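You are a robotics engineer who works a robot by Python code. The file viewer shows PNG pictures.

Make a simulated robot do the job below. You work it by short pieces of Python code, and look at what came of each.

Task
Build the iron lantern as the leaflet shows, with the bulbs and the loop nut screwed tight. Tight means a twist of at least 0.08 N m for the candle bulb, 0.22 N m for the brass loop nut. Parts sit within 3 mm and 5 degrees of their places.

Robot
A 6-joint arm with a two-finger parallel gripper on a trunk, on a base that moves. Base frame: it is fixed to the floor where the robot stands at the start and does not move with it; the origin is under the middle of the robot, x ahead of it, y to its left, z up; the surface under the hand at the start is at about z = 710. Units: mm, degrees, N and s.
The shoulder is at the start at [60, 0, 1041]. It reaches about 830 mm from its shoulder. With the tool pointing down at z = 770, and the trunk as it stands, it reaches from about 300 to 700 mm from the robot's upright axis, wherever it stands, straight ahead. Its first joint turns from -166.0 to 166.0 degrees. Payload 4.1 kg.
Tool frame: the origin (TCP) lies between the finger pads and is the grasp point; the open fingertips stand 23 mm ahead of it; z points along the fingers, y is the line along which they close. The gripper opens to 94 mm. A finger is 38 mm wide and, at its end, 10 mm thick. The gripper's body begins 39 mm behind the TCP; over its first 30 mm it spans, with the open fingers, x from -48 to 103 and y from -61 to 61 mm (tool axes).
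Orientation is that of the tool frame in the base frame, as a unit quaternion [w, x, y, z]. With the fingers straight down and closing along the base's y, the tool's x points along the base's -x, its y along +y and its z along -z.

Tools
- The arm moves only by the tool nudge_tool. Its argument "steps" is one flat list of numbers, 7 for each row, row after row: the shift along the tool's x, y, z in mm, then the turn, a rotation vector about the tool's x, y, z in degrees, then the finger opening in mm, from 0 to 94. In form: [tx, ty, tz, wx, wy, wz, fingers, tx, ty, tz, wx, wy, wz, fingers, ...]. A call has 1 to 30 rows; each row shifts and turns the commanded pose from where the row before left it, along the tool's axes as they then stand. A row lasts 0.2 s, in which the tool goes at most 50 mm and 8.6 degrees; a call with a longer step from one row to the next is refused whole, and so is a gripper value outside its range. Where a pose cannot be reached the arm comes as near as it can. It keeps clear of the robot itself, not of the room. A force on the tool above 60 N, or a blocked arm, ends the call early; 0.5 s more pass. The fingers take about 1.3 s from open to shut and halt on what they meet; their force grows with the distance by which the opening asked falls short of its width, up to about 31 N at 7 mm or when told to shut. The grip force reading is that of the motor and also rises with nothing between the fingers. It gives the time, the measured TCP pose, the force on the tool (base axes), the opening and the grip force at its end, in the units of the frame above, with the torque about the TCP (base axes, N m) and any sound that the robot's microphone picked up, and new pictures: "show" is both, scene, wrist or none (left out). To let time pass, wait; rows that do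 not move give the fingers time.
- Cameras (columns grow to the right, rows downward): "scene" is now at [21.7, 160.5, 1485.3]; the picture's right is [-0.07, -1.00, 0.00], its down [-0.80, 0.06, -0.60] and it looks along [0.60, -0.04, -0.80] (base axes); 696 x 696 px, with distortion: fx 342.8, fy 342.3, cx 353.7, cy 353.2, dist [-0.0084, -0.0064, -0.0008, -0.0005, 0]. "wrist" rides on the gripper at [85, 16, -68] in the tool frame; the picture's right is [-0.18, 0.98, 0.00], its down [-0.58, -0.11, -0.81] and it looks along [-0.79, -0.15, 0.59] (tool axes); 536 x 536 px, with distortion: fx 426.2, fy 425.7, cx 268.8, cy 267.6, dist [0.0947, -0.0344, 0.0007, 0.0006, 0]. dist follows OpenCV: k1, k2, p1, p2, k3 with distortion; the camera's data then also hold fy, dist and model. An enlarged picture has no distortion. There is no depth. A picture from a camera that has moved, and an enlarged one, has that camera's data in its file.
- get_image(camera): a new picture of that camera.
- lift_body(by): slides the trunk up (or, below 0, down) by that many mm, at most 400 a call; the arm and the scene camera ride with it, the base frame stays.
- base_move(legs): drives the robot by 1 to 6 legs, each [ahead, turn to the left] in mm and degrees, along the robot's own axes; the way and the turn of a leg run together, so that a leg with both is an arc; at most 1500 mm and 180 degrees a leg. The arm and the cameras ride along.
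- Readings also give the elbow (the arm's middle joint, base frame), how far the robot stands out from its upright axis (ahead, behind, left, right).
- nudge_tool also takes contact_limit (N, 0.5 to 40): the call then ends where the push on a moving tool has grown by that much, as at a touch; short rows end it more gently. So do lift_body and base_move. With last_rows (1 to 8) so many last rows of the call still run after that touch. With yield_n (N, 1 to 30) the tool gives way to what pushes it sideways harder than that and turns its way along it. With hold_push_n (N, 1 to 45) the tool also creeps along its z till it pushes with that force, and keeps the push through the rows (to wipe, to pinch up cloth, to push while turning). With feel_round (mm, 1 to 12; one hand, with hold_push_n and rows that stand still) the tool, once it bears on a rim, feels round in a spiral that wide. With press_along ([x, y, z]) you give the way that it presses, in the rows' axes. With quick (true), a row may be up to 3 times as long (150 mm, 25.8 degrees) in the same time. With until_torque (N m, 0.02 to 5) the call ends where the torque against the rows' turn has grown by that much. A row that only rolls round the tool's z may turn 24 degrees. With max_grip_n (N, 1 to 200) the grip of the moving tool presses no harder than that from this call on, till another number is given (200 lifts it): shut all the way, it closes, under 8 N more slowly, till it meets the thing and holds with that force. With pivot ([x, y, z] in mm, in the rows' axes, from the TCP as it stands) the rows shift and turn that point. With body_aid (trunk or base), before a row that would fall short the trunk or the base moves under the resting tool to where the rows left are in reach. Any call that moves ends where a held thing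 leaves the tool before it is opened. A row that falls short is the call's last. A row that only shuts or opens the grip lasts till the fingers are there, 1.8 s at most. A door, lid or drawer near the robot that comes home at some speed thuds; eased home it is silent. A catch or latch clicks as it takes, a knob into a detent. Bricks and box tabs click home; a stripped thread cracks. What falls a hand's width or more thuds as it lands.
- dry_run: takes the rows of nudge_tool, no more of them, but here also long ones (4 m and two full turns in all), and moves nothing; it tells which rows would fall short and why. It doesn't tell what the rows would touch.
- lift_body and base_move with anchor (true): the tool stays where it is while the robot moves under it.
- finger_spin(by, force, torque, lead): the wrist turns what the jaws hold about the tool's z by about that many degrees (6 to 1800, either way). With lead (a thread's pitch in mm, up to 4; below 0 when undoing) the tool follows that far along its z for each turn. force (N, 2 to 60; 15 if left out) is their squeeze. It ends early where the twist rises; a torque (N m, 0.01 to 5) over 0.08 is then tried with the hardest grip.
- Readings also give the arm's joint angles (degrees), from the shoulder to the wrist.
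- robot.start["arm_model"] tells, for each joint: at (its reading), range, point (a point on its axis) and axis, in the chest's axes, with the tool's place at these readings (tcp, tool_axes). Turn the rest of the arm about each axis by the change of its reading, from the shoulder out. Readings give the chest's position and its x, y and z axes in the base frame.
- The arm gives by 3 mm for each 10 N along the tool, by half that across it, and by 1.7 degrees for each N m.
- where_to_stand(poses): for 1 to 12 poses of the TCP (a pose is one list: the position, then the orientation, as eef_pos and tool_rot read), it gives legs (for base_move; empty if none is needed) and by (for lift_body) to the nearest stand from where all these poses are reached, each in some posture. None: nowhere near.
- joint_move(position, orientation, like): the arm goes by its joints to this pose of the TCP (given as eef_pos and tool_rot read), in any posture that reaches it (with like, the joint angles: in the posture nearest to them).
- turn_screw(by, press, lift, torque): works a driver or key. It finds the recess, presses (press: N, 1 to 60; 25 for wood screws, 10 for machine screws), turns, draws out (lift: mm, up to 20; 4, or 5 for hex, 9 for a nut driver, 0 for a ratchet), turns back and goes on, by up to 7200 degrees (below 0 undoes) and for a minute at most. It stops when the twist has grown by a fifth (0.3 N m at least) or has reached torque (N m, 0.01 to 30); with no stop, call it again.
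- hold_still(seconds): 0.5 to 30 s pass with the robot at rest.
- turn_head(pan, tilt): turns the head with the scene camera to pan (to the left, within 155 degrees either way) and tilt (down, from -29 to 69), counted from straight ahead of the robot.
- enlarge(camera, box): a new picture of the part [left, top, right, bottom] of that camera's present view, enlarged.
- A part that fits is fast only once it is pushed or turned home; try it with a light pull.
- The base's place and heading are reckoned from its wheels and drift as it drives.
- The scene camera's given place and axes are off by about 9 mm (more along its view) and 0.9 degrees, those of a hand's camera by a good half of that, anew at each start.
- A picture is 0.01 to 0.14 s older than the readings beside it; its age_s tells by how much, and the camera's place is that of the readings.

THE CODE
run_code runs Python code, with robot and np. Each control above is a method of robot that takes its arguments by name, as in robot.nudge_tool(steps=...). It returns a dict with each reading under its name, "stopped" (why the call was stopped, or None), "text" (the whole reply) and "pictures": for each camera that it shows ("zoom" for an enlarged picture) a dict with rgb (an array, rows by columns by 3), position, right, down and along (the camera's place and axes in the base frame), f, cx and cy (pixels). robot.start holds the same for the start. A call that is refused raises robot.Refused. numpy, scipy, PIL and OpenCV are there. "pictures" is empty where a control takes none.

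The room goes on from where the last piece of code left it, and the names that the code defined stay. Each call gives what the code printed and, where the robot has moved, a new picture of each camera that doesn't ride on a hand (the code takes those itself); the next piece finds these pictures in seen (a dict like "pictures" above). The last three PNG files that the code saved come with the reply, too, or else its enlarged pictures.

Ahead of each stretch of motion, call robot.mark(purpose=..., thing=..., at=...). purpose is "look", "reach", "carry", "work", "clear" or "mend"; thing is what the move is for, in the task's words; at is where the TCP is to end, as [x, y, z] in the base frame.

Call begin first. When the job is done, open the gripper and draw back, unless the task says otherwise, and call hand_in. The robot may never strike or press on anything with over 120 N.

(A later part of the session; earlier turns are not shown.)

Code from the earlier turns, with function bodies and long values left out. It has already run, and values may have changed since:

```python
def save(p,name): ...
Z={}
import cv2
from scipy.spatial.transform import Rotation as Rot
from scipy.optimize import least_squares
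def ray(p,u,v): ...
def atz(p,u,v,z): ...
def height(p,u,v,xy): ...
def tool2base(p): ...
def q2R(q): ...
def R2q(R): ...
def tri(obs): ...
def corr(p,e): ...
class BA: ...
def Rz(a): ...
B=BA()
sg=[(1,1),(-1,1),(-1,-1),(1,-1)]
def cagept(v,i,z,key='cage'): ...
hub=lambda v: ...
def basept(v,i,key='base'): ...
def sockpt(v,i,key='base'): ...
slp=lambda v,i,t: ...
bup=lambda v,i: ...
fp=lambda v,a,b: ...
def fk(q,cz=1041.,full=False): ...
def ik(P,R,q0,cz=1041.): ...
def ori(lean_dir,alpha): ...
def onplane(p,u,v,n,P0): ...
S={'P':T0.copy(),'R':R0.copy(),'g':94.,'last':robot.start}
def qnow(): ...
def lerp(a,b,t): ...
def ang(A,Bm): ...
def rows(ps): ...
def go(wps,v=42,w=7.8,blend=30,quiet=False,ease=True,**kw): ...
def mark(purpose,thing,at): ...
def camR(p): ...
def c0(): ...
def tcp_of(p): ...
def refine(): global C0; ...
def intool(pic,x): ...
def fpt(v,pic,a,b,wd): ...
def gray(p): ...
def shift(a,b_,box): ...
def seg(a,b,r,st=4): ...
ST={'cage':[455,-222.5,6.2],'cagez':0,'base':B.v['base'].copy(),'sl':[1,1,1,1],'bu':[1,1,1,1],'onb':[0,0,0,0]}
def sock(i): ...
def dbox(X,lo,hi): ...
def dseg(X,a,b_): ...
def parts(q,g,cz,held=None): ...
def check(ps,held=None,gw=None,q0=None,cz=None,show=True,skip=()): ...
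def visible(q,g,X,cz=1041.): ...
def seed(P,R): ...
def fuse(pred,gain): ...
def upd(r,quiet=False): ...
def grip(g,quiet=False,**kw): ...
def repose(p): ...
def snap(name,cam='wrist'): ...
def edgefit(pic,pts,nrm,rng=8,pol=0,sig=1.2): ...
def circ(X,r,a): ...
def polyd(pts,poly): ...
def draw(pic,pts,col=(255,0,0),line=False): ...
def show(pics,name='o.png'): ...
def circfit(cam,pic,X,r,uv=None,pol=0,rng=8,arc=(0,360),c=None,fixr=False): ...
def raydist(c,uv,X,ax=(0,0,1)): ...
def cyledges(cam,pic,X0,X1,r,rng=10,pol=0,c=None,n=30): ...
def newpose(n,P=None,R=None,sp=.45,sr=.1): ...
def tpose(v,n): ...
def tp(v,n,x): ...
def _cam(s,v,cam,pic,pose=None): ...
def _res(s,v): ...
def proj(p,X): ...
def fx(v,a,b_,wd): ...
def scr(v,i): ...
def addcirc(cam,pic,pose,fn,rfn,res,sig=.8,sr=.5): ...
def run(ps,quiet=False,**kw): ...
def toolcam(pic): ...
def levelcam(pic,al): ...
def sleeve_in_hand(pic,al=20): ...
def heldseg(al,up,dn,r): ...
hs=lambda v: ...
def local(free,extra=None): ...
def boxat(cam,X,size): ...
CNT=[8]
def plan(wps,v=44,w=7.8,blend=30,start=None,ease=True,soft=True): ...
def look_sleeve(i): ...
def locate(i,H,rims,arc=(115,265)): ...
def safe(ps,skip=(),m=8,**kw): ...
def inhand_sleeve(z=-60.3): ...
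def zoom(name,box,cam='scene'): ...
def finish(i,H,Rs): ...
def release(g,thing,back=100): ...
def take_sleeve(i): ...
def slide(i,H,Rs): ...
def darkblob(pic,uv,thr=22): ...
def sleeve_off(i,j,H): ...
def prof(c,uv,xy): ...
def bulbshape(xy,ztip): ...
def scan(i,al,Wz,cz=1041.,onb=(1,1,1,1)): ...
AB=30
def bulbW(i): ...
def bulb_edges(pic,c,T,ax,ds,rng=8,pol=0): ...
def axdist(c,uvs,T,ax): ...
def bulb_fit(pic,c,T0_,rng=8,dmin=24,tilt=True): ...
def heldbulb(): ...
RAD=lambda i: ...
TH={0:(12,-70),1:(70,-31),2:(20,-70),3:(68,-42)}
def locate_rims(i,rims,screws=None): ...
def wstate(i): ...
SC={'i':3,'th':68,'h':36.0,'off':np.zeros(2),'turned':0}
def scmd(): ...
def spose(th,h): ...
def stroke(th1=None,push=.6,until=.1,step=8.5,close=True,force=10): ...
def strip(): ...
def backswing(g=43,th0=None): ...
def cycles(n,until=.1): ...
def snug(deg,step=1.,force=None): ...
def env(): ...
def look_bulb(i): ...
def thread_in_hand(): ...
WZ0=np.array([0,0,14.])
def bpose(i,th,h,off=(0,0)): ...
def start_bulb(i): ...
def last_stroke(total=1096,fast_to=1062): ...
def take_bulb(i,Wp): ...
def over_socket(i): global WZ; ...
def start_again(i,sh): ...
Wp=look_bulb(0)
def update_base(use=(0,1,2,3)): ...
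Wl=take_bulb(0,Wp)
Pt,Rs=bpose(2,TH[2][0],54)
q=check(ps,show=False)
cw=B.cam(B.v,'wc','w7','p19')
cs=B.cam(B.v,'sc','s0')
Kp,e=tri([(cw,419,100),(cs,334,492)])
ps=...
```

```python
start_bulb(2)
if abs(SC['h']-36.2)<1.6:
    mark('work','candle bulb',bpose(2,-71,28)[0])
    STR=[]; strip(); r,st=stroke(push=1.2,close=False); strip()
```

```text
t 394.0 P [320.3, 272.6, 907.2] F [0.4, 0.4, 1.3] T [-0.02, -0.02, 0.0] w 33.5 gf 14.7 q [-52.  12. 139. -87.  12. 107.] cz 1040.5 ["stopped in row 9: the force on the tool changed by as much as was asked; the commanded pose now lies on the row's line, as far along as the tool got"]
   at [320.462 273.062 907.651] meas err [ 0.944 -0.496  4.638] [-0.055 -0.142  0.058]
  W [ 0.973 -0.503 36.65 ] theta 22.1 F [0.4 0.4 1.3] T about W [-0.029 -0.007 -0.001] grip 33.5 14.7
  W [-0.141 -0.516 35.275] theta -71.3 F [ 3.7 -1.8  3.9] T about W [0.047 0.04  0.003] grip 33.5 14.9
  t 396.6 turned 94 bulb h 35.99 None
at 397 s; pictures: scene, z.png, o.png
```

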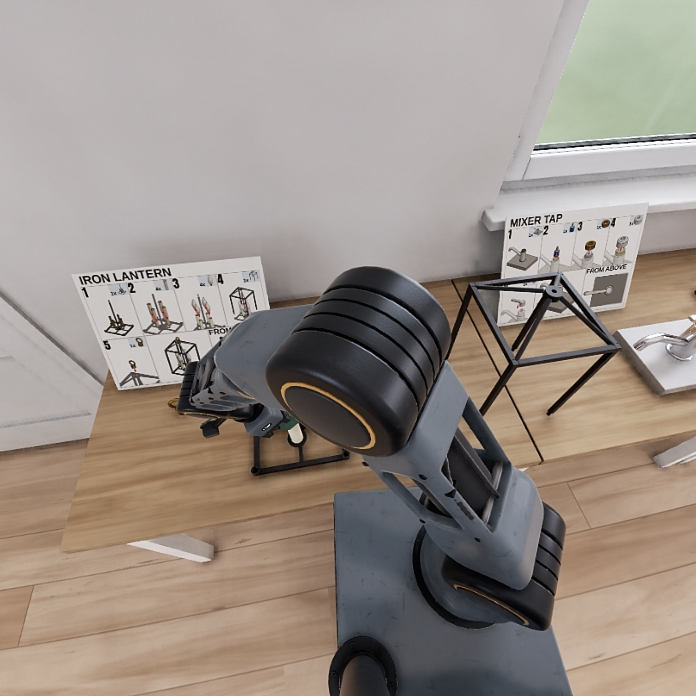

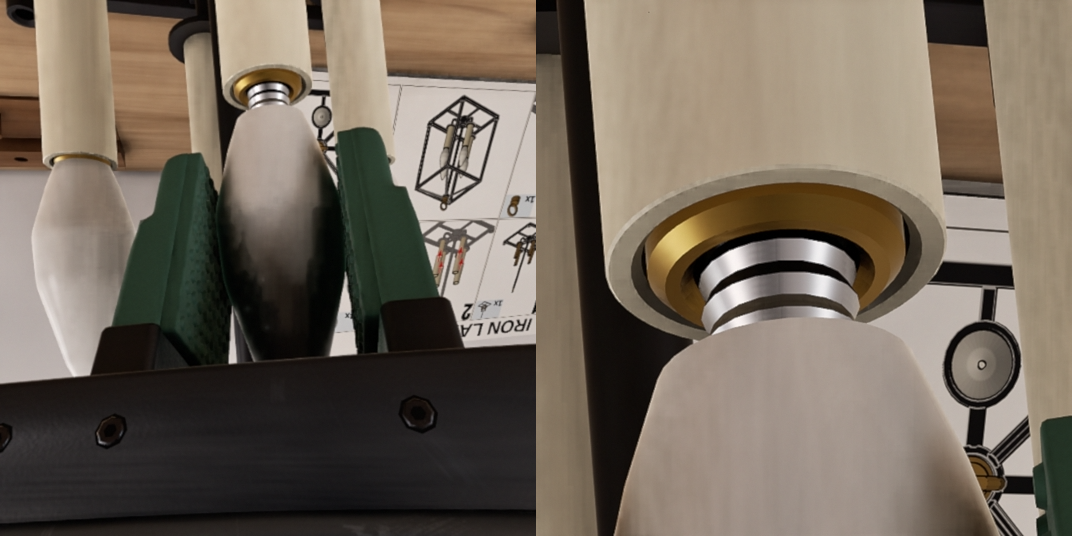

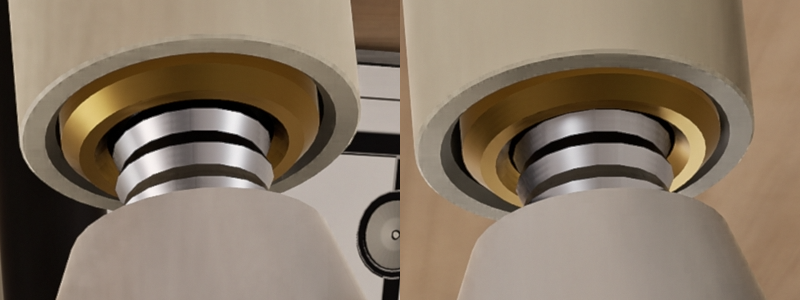

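```python
WZ=WZ0.copy(); SC['hb']=35.5
r,st=cycles(5)
```

```text
W [ 0.939  0.358 34.652] theta 21.9 F [-0.4  0.1 -0.2] T about W [-0.031 -0.036 -0.002] grip 43.2 0.1
  W [-0.207 -1.526 33.587] theta -71.7 F [-0.8 -1.9  0.9] T about W [-0.111  0.173  0.011] grip 33.6 8.4
  t 404.8 turned 187 bulb h 34.84 None
  W [-0.858 -0.601 33.381] theta 21.9 F [-0.2  0.2  0.5] T about W [-0.004 -0.049  0.028] grip 42.4 0.1
  W [-0.101 -0.435 33.323] theta -71.5 F [-3.4 -0.1  0.2] T about W [-0.048  0.049  0.022] grip 33.3 8.6
  t 412.4 turned 280 bulb h 34.18 None
  W [ 0.448  0.08  33.991] theta 22.1 F [ 0.4 -0.2  0.2] T about W [ 0.002 -0.024  0.043] grip 42.3 0.0
  W [-0.43  -1.055 33.874] theta -71.6 F [-0.8 -2.2 -0.1] T about W [-0.004 -0.08   0.001] grip 33.6 9.1
  t 419.4 turned 374 bulb h 33.52 None
  W [-0.707  0.375 33.579] theta 21.9 F [-0.1 -0.4  0.1] T about W [-0.015 -0.001 -0.038] grip 42.5 0.1
  W [ 0.301 -0.091 33.144] theta -71.6 F [ 1.5  2.9 -0.4] T about W [-0.008  0.087  0.042] grip 33.5 8.5
  t 426.6 turned 468 bulb h 32.86 None
  W [ 0.878  0.672 34.206] theta 22.0 F [ 0.3 -0.6 -0.3] T about W [-0.002  0.022  0.025] grip 42.4 0.1
  W [-0.179 -1.321 33.844] theta -71.3 F [ 2.7 -1.6  3.6] T about W [-0.018  0.033  0.037] grip 33.8 8.1
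  t 434.2 turned 561 bulb h 32.20 None
at 434 s; pictures: scene, o.png
```

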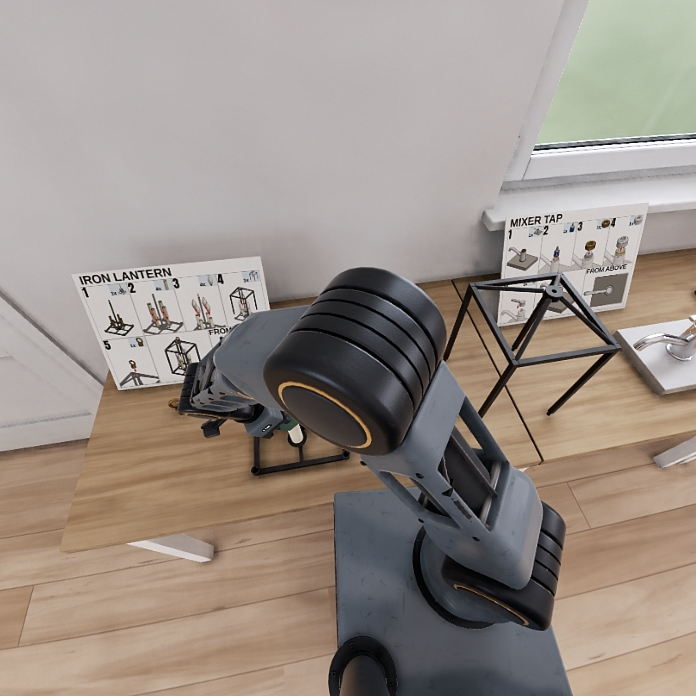

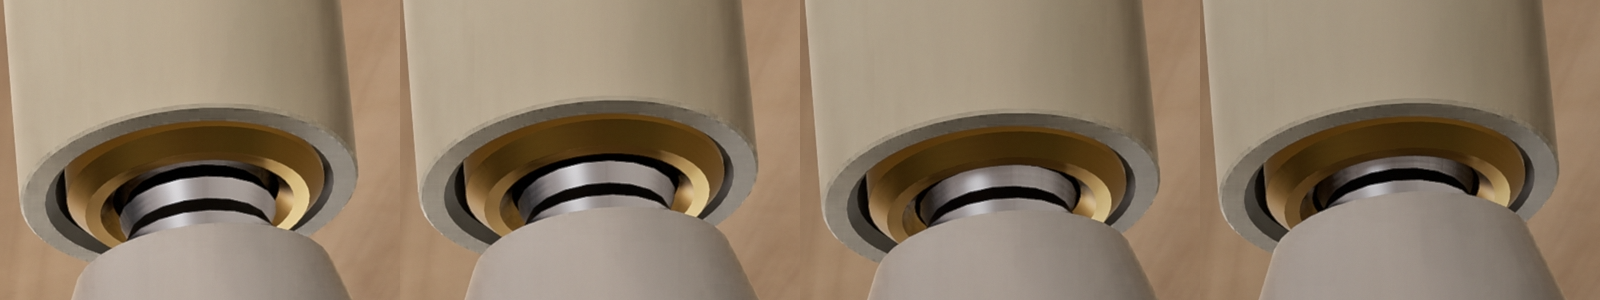

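```python
r,st=cycles(5)
if not r['stopped']: st=last_stroke()
```

```text
W [ 0.505 -1.661 32.774] theta 22.2 F [ 0.  -0.9  0.8] T about W [-0.002  0.015  0.006] grip 43.4 0.0
  W [ 0.024 -1.264 33.219] theta -72.0 F [-1.7 -0.8  3.2] T about W [-0.08   0.179 -0.007] grip 33.5 8.7
  t 442.3 turned 654 bulb h 31.54 None
  W [ 0.557 -0.199 32.312] theta 21.9 F [-0.2  0.3 -0.6] T about W [-0.002 -0.016  0.017] grip 43.3 0.2
  W [-0.475 -0.356 31.463] theta -71.6 F [1.9 0.7 0.6] T about W [-0.065  0.085 -0.024] grip 33.4 8.7
  t 449.6 turned 748 bulb h 30.88 None
  W [-0.634  0.163 31.242] theta 22.0 F [-0.6 -0.7 -0.2] T about W [ 0.029 -0.009 -0.008] grip 43.6 0.1
  W [-0.583 -0.605 30.506] theta -71.5 F [0.9 2.7 0.6] T about W [-0.009  0.023 -0.024] grip 33.1 8.7
  t 456.7 turned 842 bulb h 30.22 None
  W [-1.026  0.538 31.37 ] theta 22.0 F [-0.1  0.3 -1. ] T about W [-0.01   0.013 -0.022] grip 43.4 0.0
  W [ 0.75  -1.12  30.636] theta -71.4 F [ 0.3 -0.4  1. ] T about W [-0.079  0.197 -0.021] grip 33.6 7.4
  t 463.6 turned 935 bulb h 29.56 None
  W [-0.526 -0.55  30.941] theta 22.1 F [ 0.5 -0.4 -1.1] T about W [ 0.018 -0.001 -0.036] grip 42.5 0.1
  W [ 0.371 -0.785 30.167] theta -71.7 F [ 0.  -4.   0.8] T about W [-0.056  0.072  0.032] grip 33.7 8.1
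  t 470.8 turned 1028 bulb h 28.90 None
  W [ 0.425 -0.569 29.691] theta 8.0 F [ 0.  -0.3  0. ] T about W [0.004 0.    0.002] grip 42.7 0.0
  W [-0.502  0.205 29.24 ] theta -59.2 F [-2.2  1.4 -0.2] T about W [0.012 0.043 0.166] grip 33.6 9.5
at 478 s; pictures: scene, o.png
```

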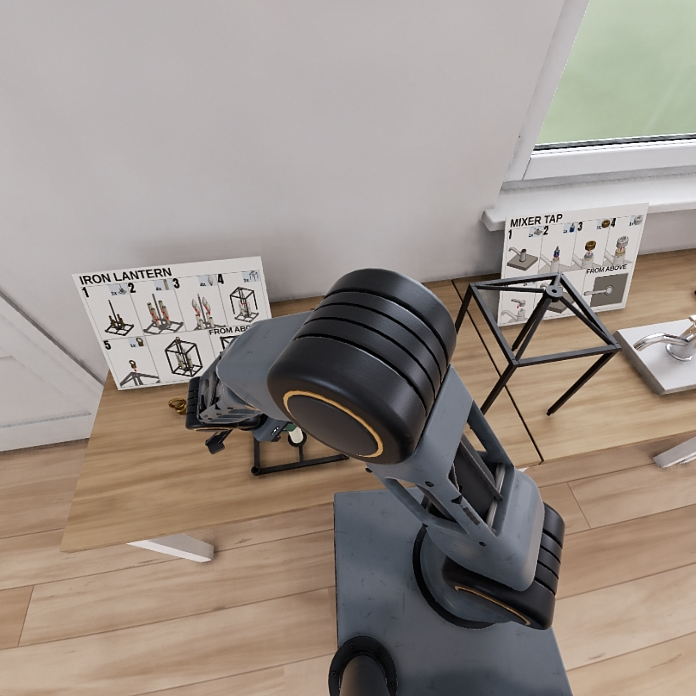

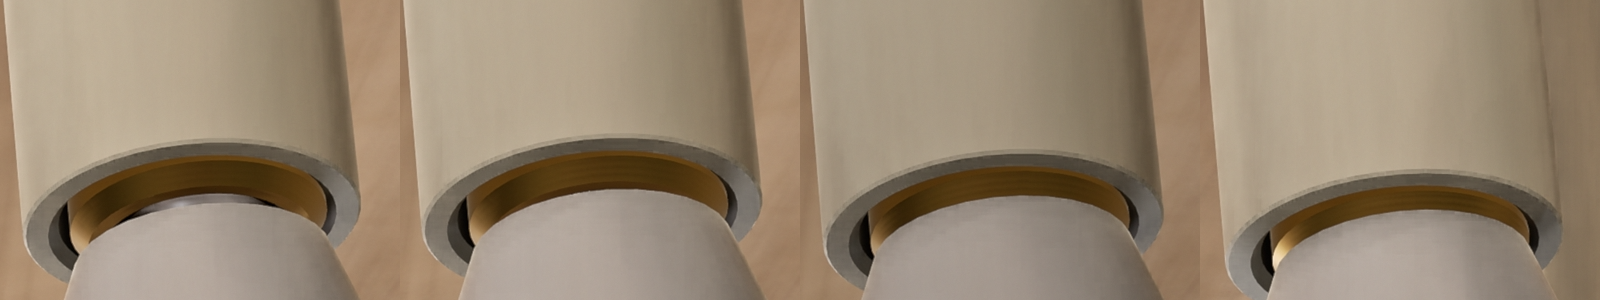

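```python
release(44,'candle bulb',80); ST['onb'][2]=1
Rc=ori(186.2,0)
ps=plan([(S['P']-S['R'][:,2]*110,S['R'],46),([300,300,1160],ori(150,12),70),([455,-222.5,1150],Rc,80),([455,-222.5,1092],Rc,80)],blend=45,w=8.4,v=44)
safe(ps,skip=['sock2'],m=1); safe(ps[4:]); print(robot.dry_run(steps=sum(rows(ps),[]))['text'])
mark('reach','cage',[455,-222.5,1040]); run(ps)
n='p%d'%CNT[0]; CNT[0]+=1; newpose(n); nc=n
snap('cur'); zoom('h2',[220,70,380,230],'wrist'); c=B.cam(B.v,'wc','h2',n)
rr=circfit('wc','h2',[455,-222.5,hub(B.v)[2]],15,rng=14,c=c); print(B.v['rhub']); show(['cur','h2'])
update_base(); save(Z['bn'],'z.png'); zoom('stem',boxat('scene',np.r_[ST['base'][:2],1055],58)); save(Z['stem'],'s.png')
```

```text
rows 24 ikerr 0.0 limit margin 32 maxstep [ 9.  6.  6.  5.  5. 12.] qend [ 29.  16.  91.   0.  73. -36.] minJ5 55 
    [((3, 0), ('lbulb2', 'body')), ((4, 0), ('lbulb2', 'fing')), ((9, 0), ('lbulb2', 'conn')), ((10, 0), ('stem', 'fing'))]
rows 20 ikerr 0.0 limit margin 34 maxstep [ 9.  6.  6.  5.  3. 12.] qend [ 29.  16.  91.   0.  73. -36.] minJ5 69 
    [((34, 20), ('cage', 'fing')), ((45, 0), ('lbulb2', 'fing')), ((50, 0), ('lbulb1', 'fing')), ((50, 0), ('stem', 'fing'))]
every row is in reach
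t 484.3 P [457.3, -223.2, 1088.1] F [0.7, -0.7, -0.3] T [0.01, -0.03, -0.01] w 78.5 gf 0.1 q [ 29.  16.  91.   0.  73. -36.] cz 1040.5 []
   at [ 456.433 -223.297 1089.026] meas err [ 1.686 -0.937 -3.499] [ 0.056  0.118 -0.038]
h2 circle [ 453.918 -222.496 1047.672] r 14.69 uv [201.98  261.496] med 0.48 60
[14.94]
corner 0 hidden 0.43
base moved [ 0.131  0.004 -0.027] res [-0.022 -0.003 -0.001  0.023  0.023 -0.02 ]
at 484 s; pictures: scene, o.png, z.png, s.png
```

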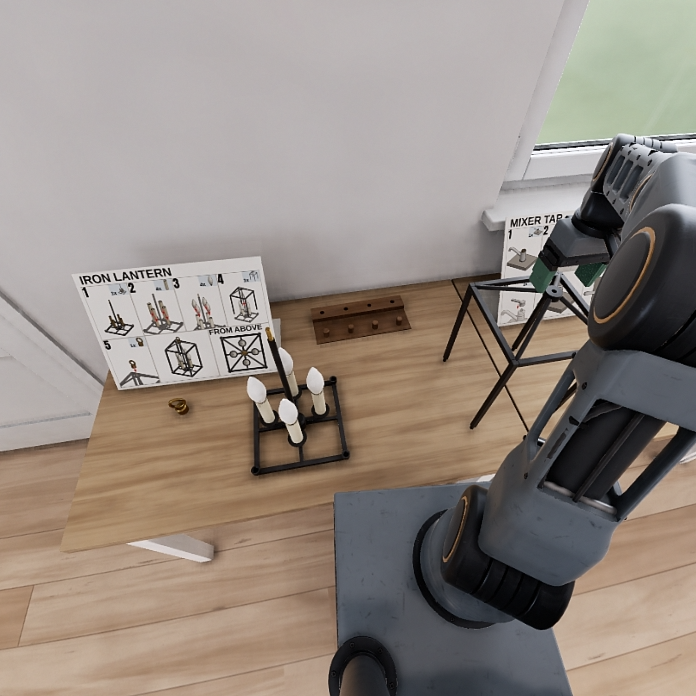

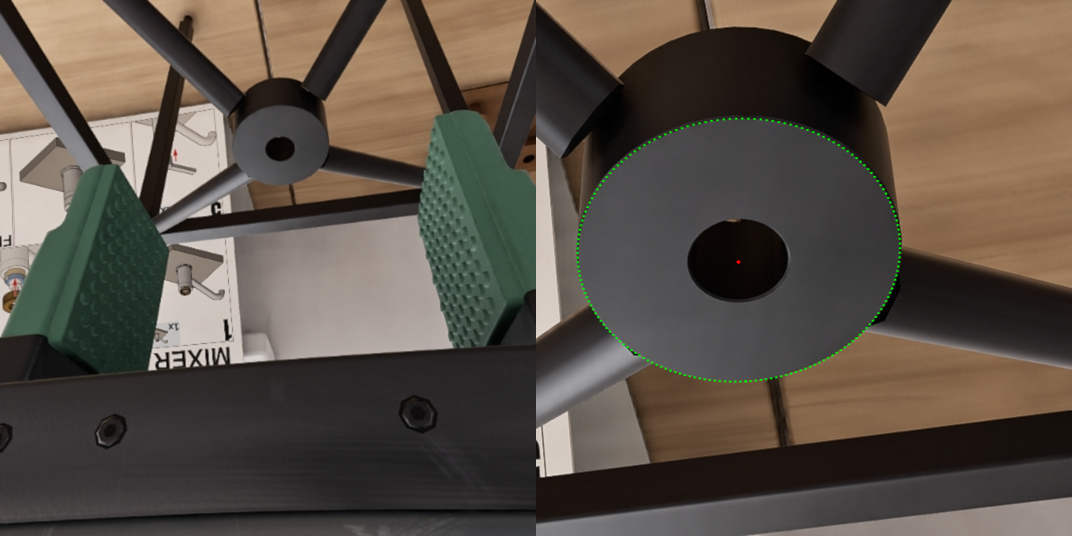

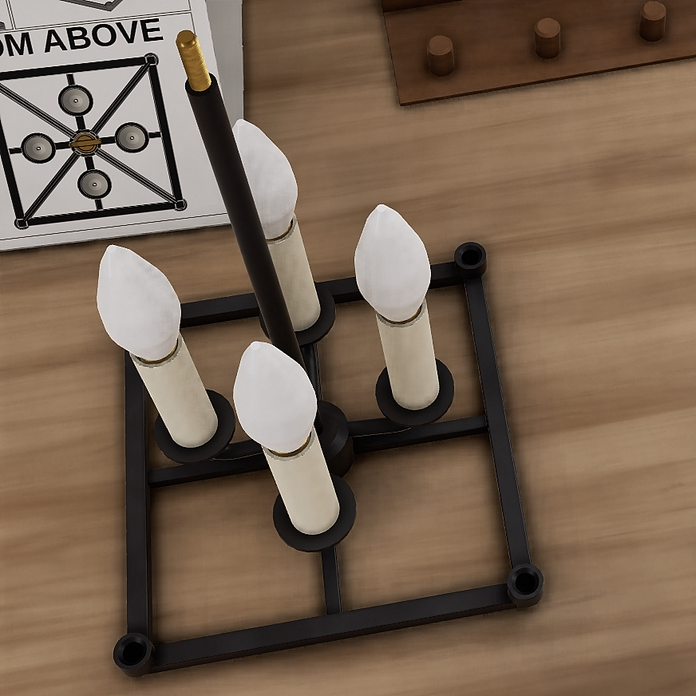

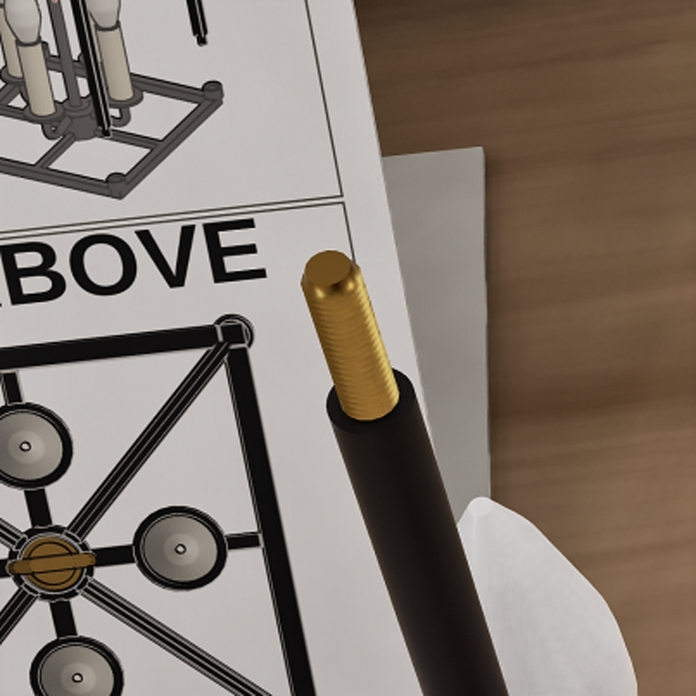

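```python
c=B.cam(B.v,'sc','stem'); print('stem top',height(c,329,268,ST['base']),'shoulder',height(c,371,400,ST['base']),ST['base'])
go([([455.2,-222.4,1039],Rc,64)],v=25)
grip(0,max_grip_n=200)
snap('cur'); zoom('h3',[205,190,355,340],'wrist'); show(['cur','h3']); print(shift('w3hub','h3',[180,290,360,410]))
```

```text
stem top [ 383.055  282.532 1071.273] shoulder [ 383.031  282.606 1043.4  ] [383.013 282.662   6.359]
t 485.5 P [453.4, -222.2, 1040.7] F [-0.1, -0.3, 0.4] T [-0.02, 0.0, -0.01] w 66.7 gf 0.0 q [ 29.  18.  97.   0.  65. -36.] cz 1040.5 []
   at [ 454.714 -222.459 1040.783] meas err [-0.572 -0.069  2.097] [ 0.159  0.144 -0.031]
t 486.5 P [453.4, -222.3, 1040.4] F [0.8, 0.0, 0.3] T [0.02, 0.25, -0.03] w 50.3 gf 30.8 q [ 29.  18.  97.   0.  65. -36.] cz 1040.5 ['mean force: [0.76, -0.11, 0.48]']
   at [ 454.655 -222.499 1040.793] meas err [-0.099 -0.066  0.017] [-0.041 -0.072 -0.033]
(array([  0.937, -13.674], dtype=float32), 0.9924553632736206)
at 487 s; pictures: scene, o.png
```

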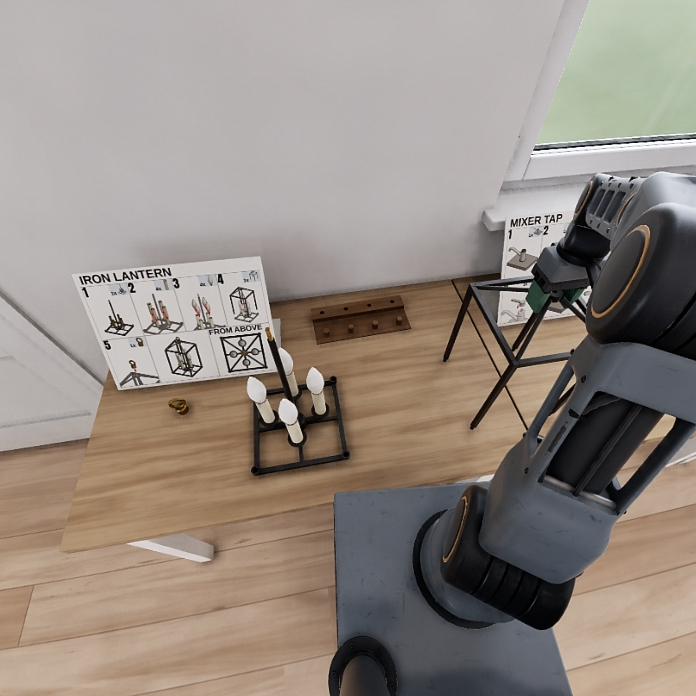

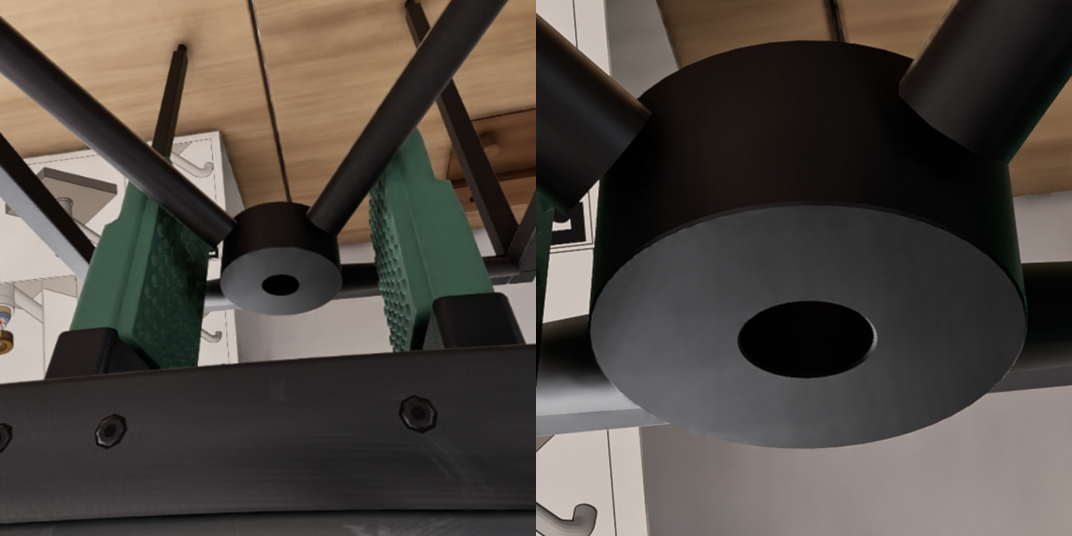

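```python
bx,by,ba=ST['base']; Rc=ori(180+ba,0); uy=Rz(ba)@np.array([0,1.,0]); Cc=np.array([bx,by,0])
ps=plan([(np.r_[S['P'][:2],1130],Rc,0),(Cc-uy*290+[0,0,1168],Rc,0),(Cc+[0,0,1168],Rc,0),(Cc+[0,0,1100],Rc,0)],blend=35,v=32)
ST['cage']=None; safe(ps,gw=50,m=3); E=env(); X=np.vstack([E[k] for k in E if k!='leaf']); m=[]
for a,b_ in zip(ps,ps[1:]):
  for t in (0,.33,.66):
    P,R,_=lerp(a,b_,t); K=[P+R@np.array([u*100.3,v*100.3,56.5]) for u,v in sg]
    m.append([min((dseg(X[:,:3],k,k-[0,0,276])-X[:,3]).min() for k in K)-7,min((dseg(X[:,:3],K[j],K[j-1])-X[:,3]).min() for j in range(4))-7,min((dseg(X[:,:3],k,P+[0,0,6])-X[:,3]).min() for k in K)-5])
print('legs, frame, spokes',np.min(m,0)); assert np.min(m)>12
mark('carry','cage',Cc+[0,0,1050]); run(ps)
n='p%d'%CNT[0]; CNT[0]+=1; newpose(n); nc=n
snap('c1'); zoom('c1h',[195,100,365,270],'wrist'); zoom('c1g',[205,190,355,340],'wrist'); zoom('c1s',[215,300,405,490]); show(['c1','c1h']); save(Z['c1s'],'z.png'); print(shift('h3','c1g',[180,280,360,400]))
```

```text
rows 24 ikerr 0.0 limit margin 31 maxstep [5. 3. 4. 0. 5. 5.] qend [-41.  11.  95.   0.  73.  35.] minJ5 66 
    [((21, 24), ('stem', 'fing')), ((67, 24), ('stem', 'body')), ((73, 24), ('stem', 'conn')), ((81, 24), ('stem', 'cam'))]
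legs, frame, spokes [18.006 32.66  27.253]
t 492.5 P [380.2, 283.3, 1099.0] F [-0.8, -0.1, -8.6] T [0.01, 0.0, -0.01] w 50.4 gf 31.5 q [-42.  11.  96.  -0.  73.  35.] cz 1040.5 []
   at [ 381.034  283.207 1099.28 ] meas err [-2.328  0.641 -0.847] [-0.022 -0.254  0.094]
(array([0.038, 0.574], dtype=float32), 0.931369423866272)
at 492 s; pictures: scene, o.png, z.png
```

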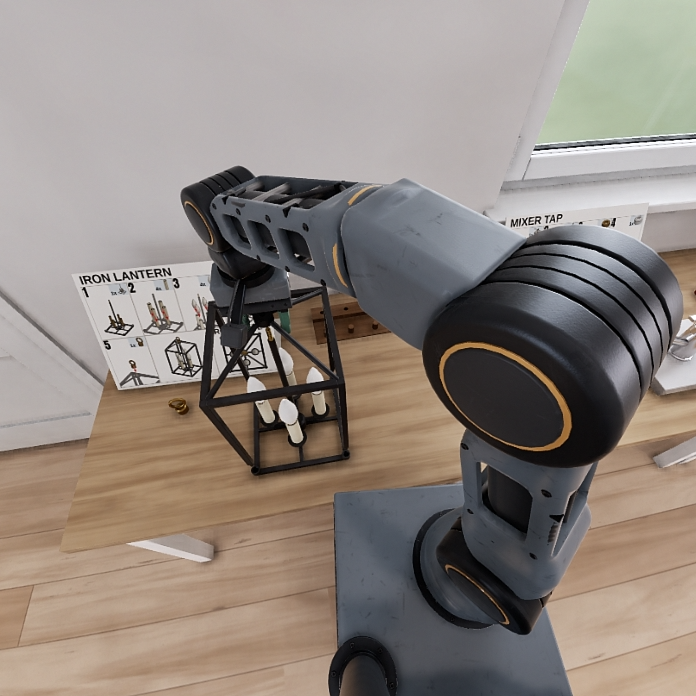

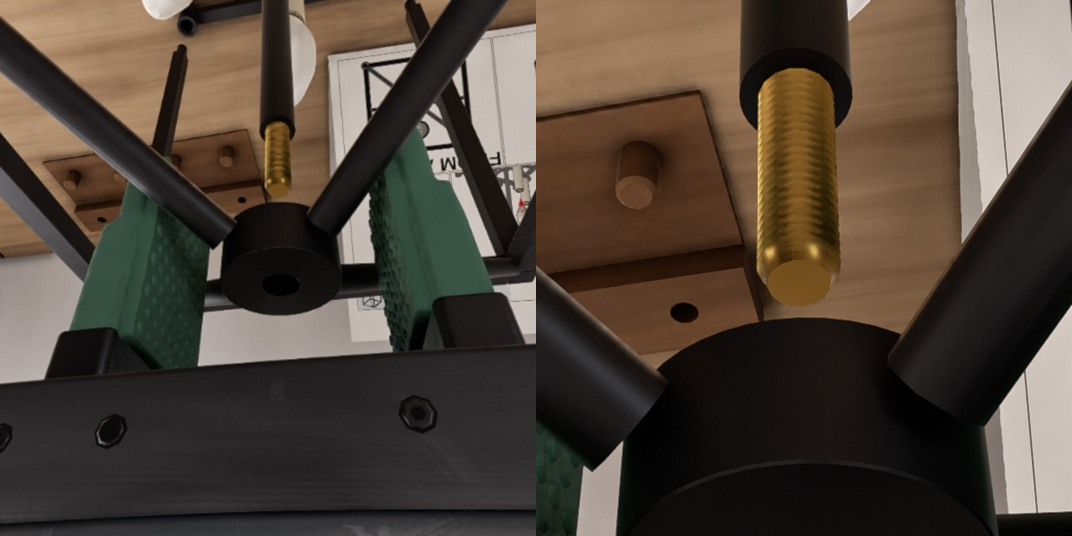

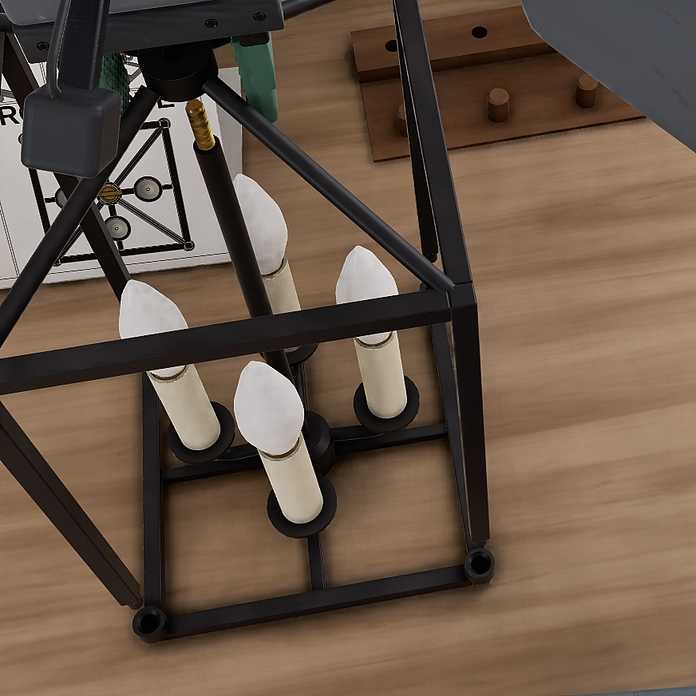

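```python
def pinw(i,P=None,R=None,dz_=0):
    P=S['P'] if P is None else P; R=S['R'] if R is None else R
    return P+R@np.array([-sg[i][0]*100.3,sg[i][1]*100.3,-7+B.v['cdim'][2]-dz_])
zoom('k1',boxat('scene',pinw(1),58)); zoom('k2',boxat('scene',pinw(2),58)); zoom('k3',boxat('wrist',pinw(3),90),'wrist'); zoom('k0',[365,0,455,90],'wrist'); zoom('ks',[210,280,300,370])
for pic,cam,i in [('k1','sc',1),('k2','sc',2),('k3','wc',3),('k0','wc',0)]:
    c=B.cam(B.v,cam,pic); draw(pic,proj(c,circ(pinw(i),3.3,np.linspace(0,6.28,13))),(255,0,0),True); draw(pic,proj(c,circ(basept(B.v,i,'base2'),9.3,np.linspace(0,6.28,25))),(0,255,0),True)
    for a,b_ in sg: draw(pic,proj(c,np.array([pinw(i,dz_=z)+Rz(ba)@np.array([a*5,b_*5,0]) for z in np.arange(12,120,6)])),(0,200,255),True)
c=B.cam(B.v,'sc','ks'); draw('ks',np.array([proj(c,S['P']+S['R']@np.array(scr(B.v,k))) for k in range(4)])); print([proj(c,S['P']+S['R']@np.array(scr(B.v,k))) for k in range(4)],B.v['cdim'])
show(['k1','k2']); show(['k3','k0','ks'],'z.png')
```

```text
[array([125.542, 250.829]), array([230.811, 236.847]), array([481.186, 203.592]), array([583.694, 189.977])] [100.113 280.344 339.   ]
at 492 s; pictures: o.png, z.png
```

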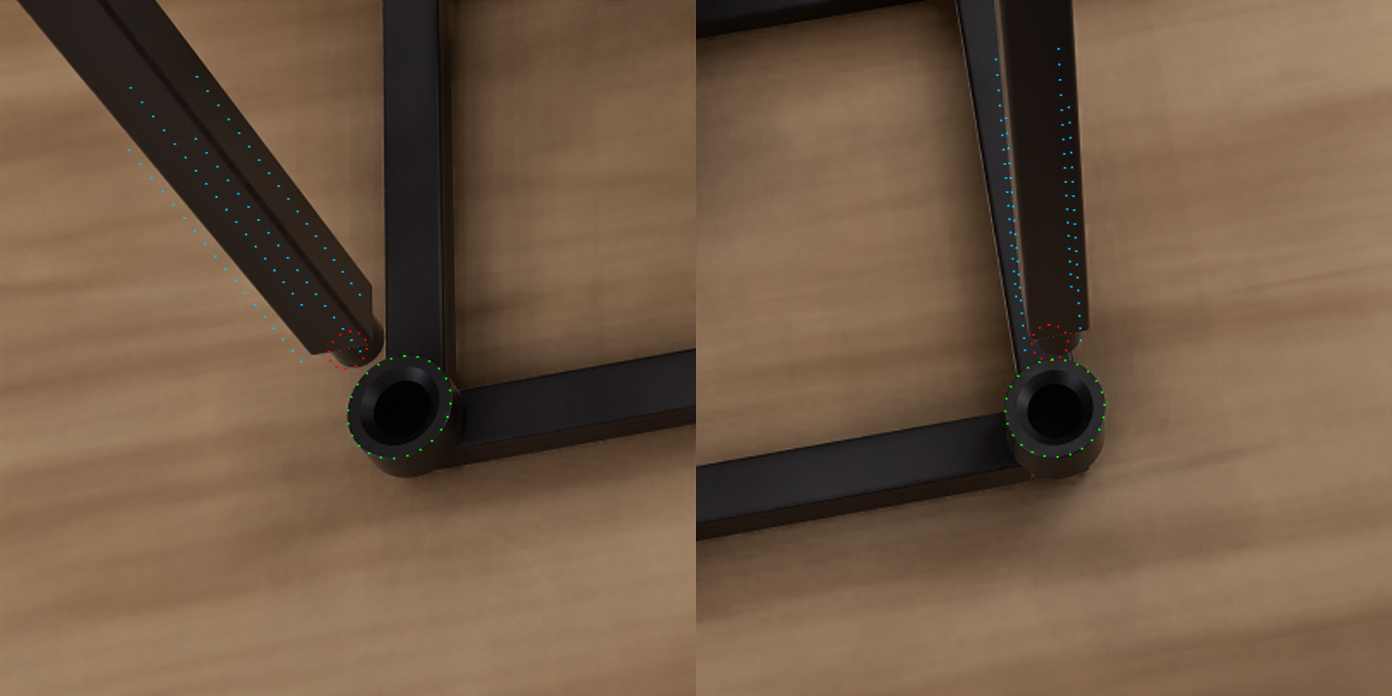

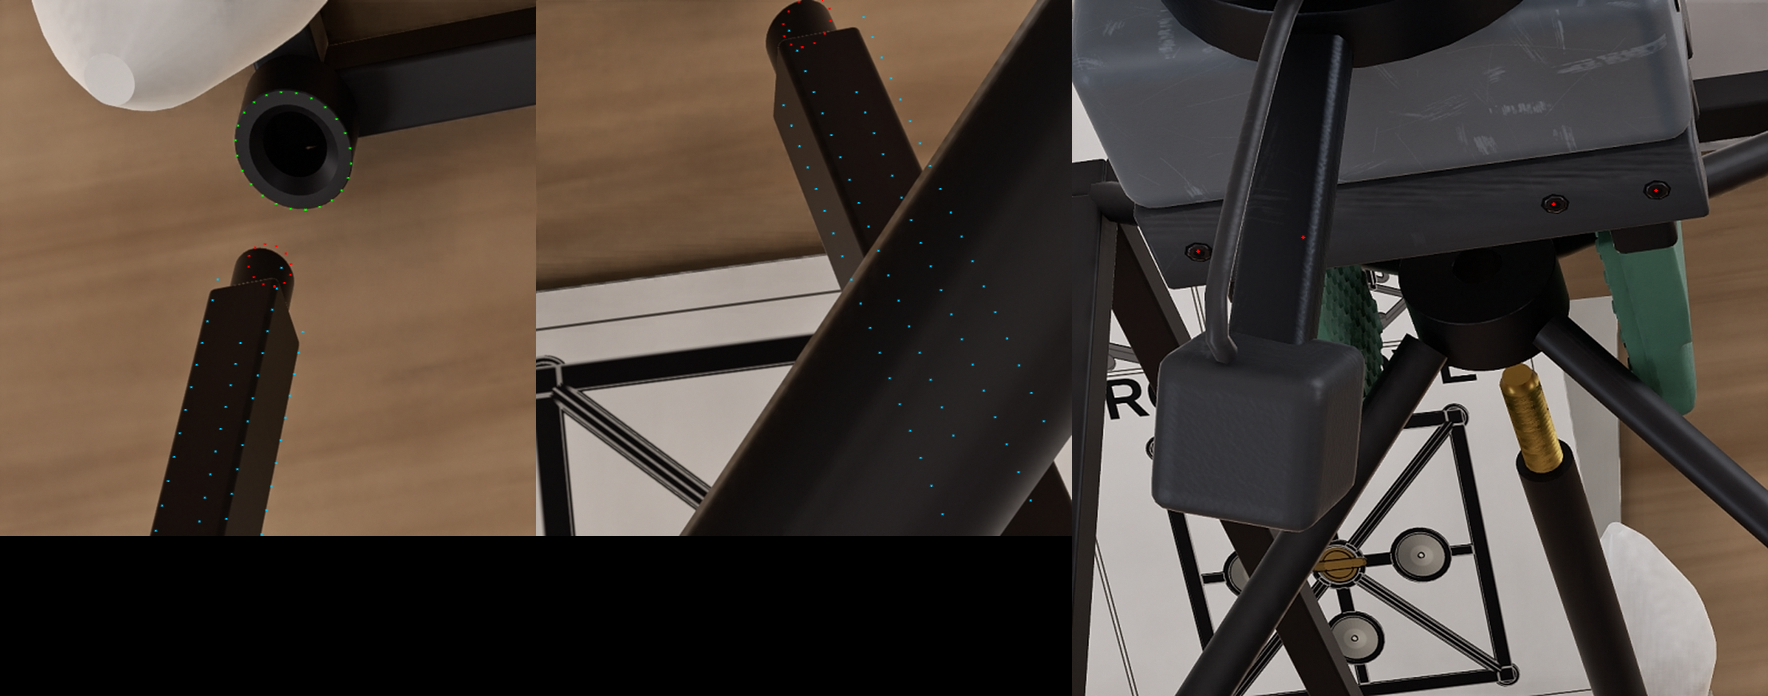

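```python
B.var('crot',[0,0,0],.7); B.var('leg',[5.2,11],[.5,3]); B.var('chub',[0,0,-7],[.4,.3,1]); B.var('stz',[1071.3,1043.4],1)
def cpt(v,x): return v['chub']+Rot.from_rotvec(np.radians(v['crot'])).as_matrix()@np.array([-x[0],x[1],-x[2]],float)
def legc(v,i,a,b_): h=v['cdim'][0]; return cpt(v,[sg[i][0]*h+a*v['leg'][0],sg[i][1]*h+b_*v['leg'][0],-v['cdim'][2]+v['leg'][1]])
L=local([nc,'crot','leg','chub','stz'])
for cam,pic,i,lst in [('sc','k1',1,[(-1,1,(312,355)),(1,-1,(371,287))]),('sc','k2',2,[(-1,1,(335,339)),(-1,-1,(392,329))]),('wc','k3',3,[(-1,-1,(212,290)),(-1,1,(276,279)),(1,1,(299,343))]),('wc','k0',0,[(-1,1,(322,28)),(-1,-1,(243,42)),(1,-1,(237,112))])]:
    for a,b_,uv in lst: L.see(cam,pic,lambda v,i=i,a=a,b_=b_:tp(v,nc,legc(v,i,a,b_)),uv,2,'leg%d'%i,nc if cam=='wc' else None)
for k,uv in [(0,(126,252)),(2,(483,204)),(3,(585,190))]: L.see('sc','ks',lambda v,k=k:tp(v,nc,scr(v,k)),uv,1.5,'scr')
st_=lambda v,k:np.r_[v['base2'][:2],v['stz'][k]]
c=B.cam(B.v,'wc','c1h',nc); rt=circfit('wc','c1h',st_(B.v,0),3,uv=(263,283),rng=4,c=c); rs_=circfit('wc','c1h',st_(B.v,1),6,uv=(260,92),rng=5,arc=(50,310),c=c)
L.see('wc','c1h',lambda v:st_(v,0),rt[2],1.2,'stem',nc); L.see('wc','c1h',lambda v:st_(v,1),rs_[2],1.5,'sh',nc)
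L.see('sc','stem',lambda v:st_(v,0),(329,268),1.5,'stem'); L.see('sc','stem',lambda v:st_(v,1),(371,400),2,'sh')
L.see('wc','k3',lambda v:basept(v,3,'base2'),(293,150),2.5,'bc3',nc)
rh=circfit('wc','c1g',[0,0,7],14.94,rng=10,c=levelcam('c1g',0)); 
L.see('wc','c1g',lambda v:intool('c1g',v['chub']),rh[2],1.5,'hub'); L.see('wc','c1g',lambda v,c:(14.94/((intool('c1g',v['chub'])-c['position'])@c['along'])-rh[3])*c['f'],0,1.5,'*r')
L.solve(); B.v.update(L.v); S['P'],S['R']=tpose(B.v,nc)
Rin=Rot.from_rotvec(np.radians(B.v['crot'])).as_matrix()
print('hub offset',tp(B.v,nc,B.v['chub'])-st_(B.v,0)); print([tp(B.v,nc,legc(B.v,i,0,0))-basept(B.v,i,'base2') for i in range(4)]); show(['c1h','c1g'])
```

```text
c1h circle [ 383.047  282.979 1071.3  ] r 2.99 uv [262.63  283.194] med 0.20 60
c1h circle [ 382.897  283.005 1043.4  ] r 5.99 uv [259.361  96.41 ] med 0.05 60
c1g circle [-0.092  0.021  7.   ] r 14.86 uv [270.326 340.884] med 0.30 60
cost 6.141478184085531 55
p24 [-0.138 -0.27   0.053 -0.021 -0.017  0.089] +- [0.25 0.08 0.28 0.04 0.04 0.07]
crot [ 0.191 -0.163 -0.041] +- [0.03 0.07 0.06]
leg [ 5.044 12.799] +- [0.08 0.58]
chub [-0.115 -0.025 -6.979] +- [0.32 0.11 0.24]
stz [1071.258 1043.212] +- [0.18 0.25]
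hub offset [-2.028  0.267 35.054]
[array([-0.059, -0.612, 49.212]), array([ 0.029, -1.345, 47.847]), array([ 0.756, -1.261, 48.748]), array([ 0.669, -0.527, 50.113])]
at 492 s; pictures: o.png
```

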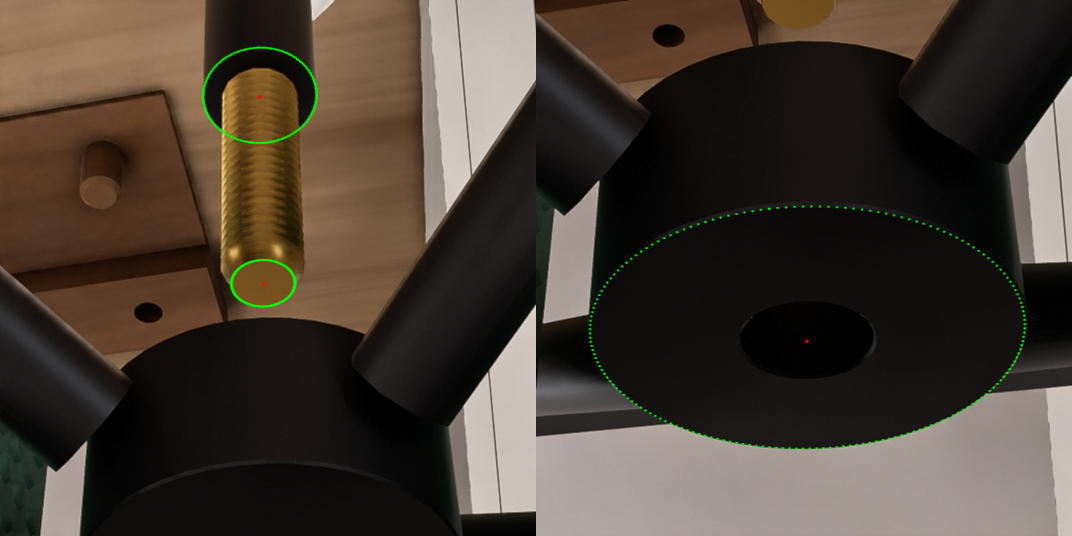

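```python
Rk=Rc@Rin.T; Pk=Cc-Rk@B.v['chub']*[1,1,0]
go([(Pk+[0,0,1081],Rk,0)],v=9)
def cage_check():
    n='p%d'%CNT[0]; CNT[0]+=1; newpose(n,sp=.7,sr=.15); L=local([n]); 
    zoom('c2h',[195,100,365,270],'wrist'); zoom('k3b',boxat('wrist',basept(B.v,3,'base2'),90),'wrist'); zoom('k1b',boxat('scene',pinw(1),58)); zoom('k2b',boxat('scene',pinw(2),58)); zoom('ksb',[210,280,300,370])
    if S['P'][2]>1074:
        rs_=circfit('wc','c2h',st_(B.v,1),6,rng=10,arc=(80,280),c=B.cam(B.v,'wc','c2h',n),fixr=True); L.see('wc','c2h',lambda v:st_(v,1),rs_[2],1.5,'sh',n)
    rr=circfit('wc','k3b',basept(B.v,3,'base2'),9.3,pol=1,rng=10,arc=(-120,-40),c=B.cam(B.v,'wc','k3b',n),fixr=True)
    c=B.cam(B.v,'sc','ksb')
    for k,uv in [(0,(126,252)),(2,(483,204)),(3,(585,190))]:
        u=np.round(proj(c,tp(B.v,n,scr(B.v,k)))).astype(int); T_=gray(Z['ks'])[uv[1]-15:uv[1]+16,uv[0]-17:uv[0]+18]; m=cv2.matchTemplate(gray(Z['ksb'])[u[1]-30:u[1]+31,u[0]-32:u[0]+33],T_,cv2.TM_CCOEFF_NORMED); _,mx,_,xy=cv2.minMaxLoc(m); p=u+np.array(xy)-15
        if mx>.6: L.see('sc','ksb',lambda v,k=k:tp(v,n,scr(v,k)),p,1.5,'scr'); draw('ksb',p)
    for pic,ref,i,a,b_,uv in [('k1b','k1',1,-1,1,(312,355)),('k2b','k2',2,-1,-1,(392,329))]:
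        c=B.cam(B.v,'sc',pic); u=np.round(proj(c,tp(B.v,n,legc(B.v,i,a,b_)))).astype(int); T_=gray(Z[ref])[uv[1]-16:uv[1]+7,uv[0]-12:uv[0]+13]; m=cv2.matchTemplate(gray(Z[pic])[u[1]-36:u[1]+27,u[0]-32:u[0]+33],T_,cv2.TM_CCOEFF_NORMED); _,mx,_,xy=cv2.minMaxLoc(m); p=u+np.array(xy)-20
        if mx>.85: L.see('sc',pic,lambda v,i=i,a=a,b_=b_:tp(v,n,legc(v,i,a,b_)),p,1.5,'leg'); draw(pic,p)
    L.solve(); B.v[n]=L.v[n]; S['P'],S['R']=tpose(B.v,n)
    print('hub offset',tp(B.v,n,B.v['chub'])-st_(B.v,0)); print([tp(B.v,n,legc(B.v,i,0,0))-basept(B.v,i,'base2') for i in range(4)]); show(['c2h','k3b','ksb']); show(['k1b','k2b'],'z.png')
cage_check()
```

```text
t 493.8 P [383.1, 281.2, 1080.2] F [0.2, -0.3, -8.3] T [0.03, -0.01, -0.02] w 50.4 gf 30.0 q [-41.  12.  98.   0.  70.  35.] cz 1040.5 []
   at [ 383.267  281.846 1080.42 ] meas err [ 0.655 -1.417 -0.966] [-0.148  0.072 -0.37 ]
c2h circle [ 382.975  282.151 1043.212] r 6.00 uv [265.201 200.482] med 0.01 60
k3b circle [494.171 193.361 731.142] r 9.30 uv [266.962 234.109] med 0.27 60
cost 15.241576757441408 18
p25 [-0.426  0.703  0.473  0.131 -0.197  0.347] +- [0.39 0.16 0.45 0.05 0.08 0.17]
 big k2b leg [1.194 7.673]
hub offset [-0.052 -0.152 16.614]
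[array([ 0.584,  0.285, 30.85 ]), array([ 0.633, -0.148, 30.298]), array([ 1.067, -0.099, 30.21 ]), array([ 1.017,  0.334, 30.762])]
at 494 s; pictures: scene, o.png, z.png
```

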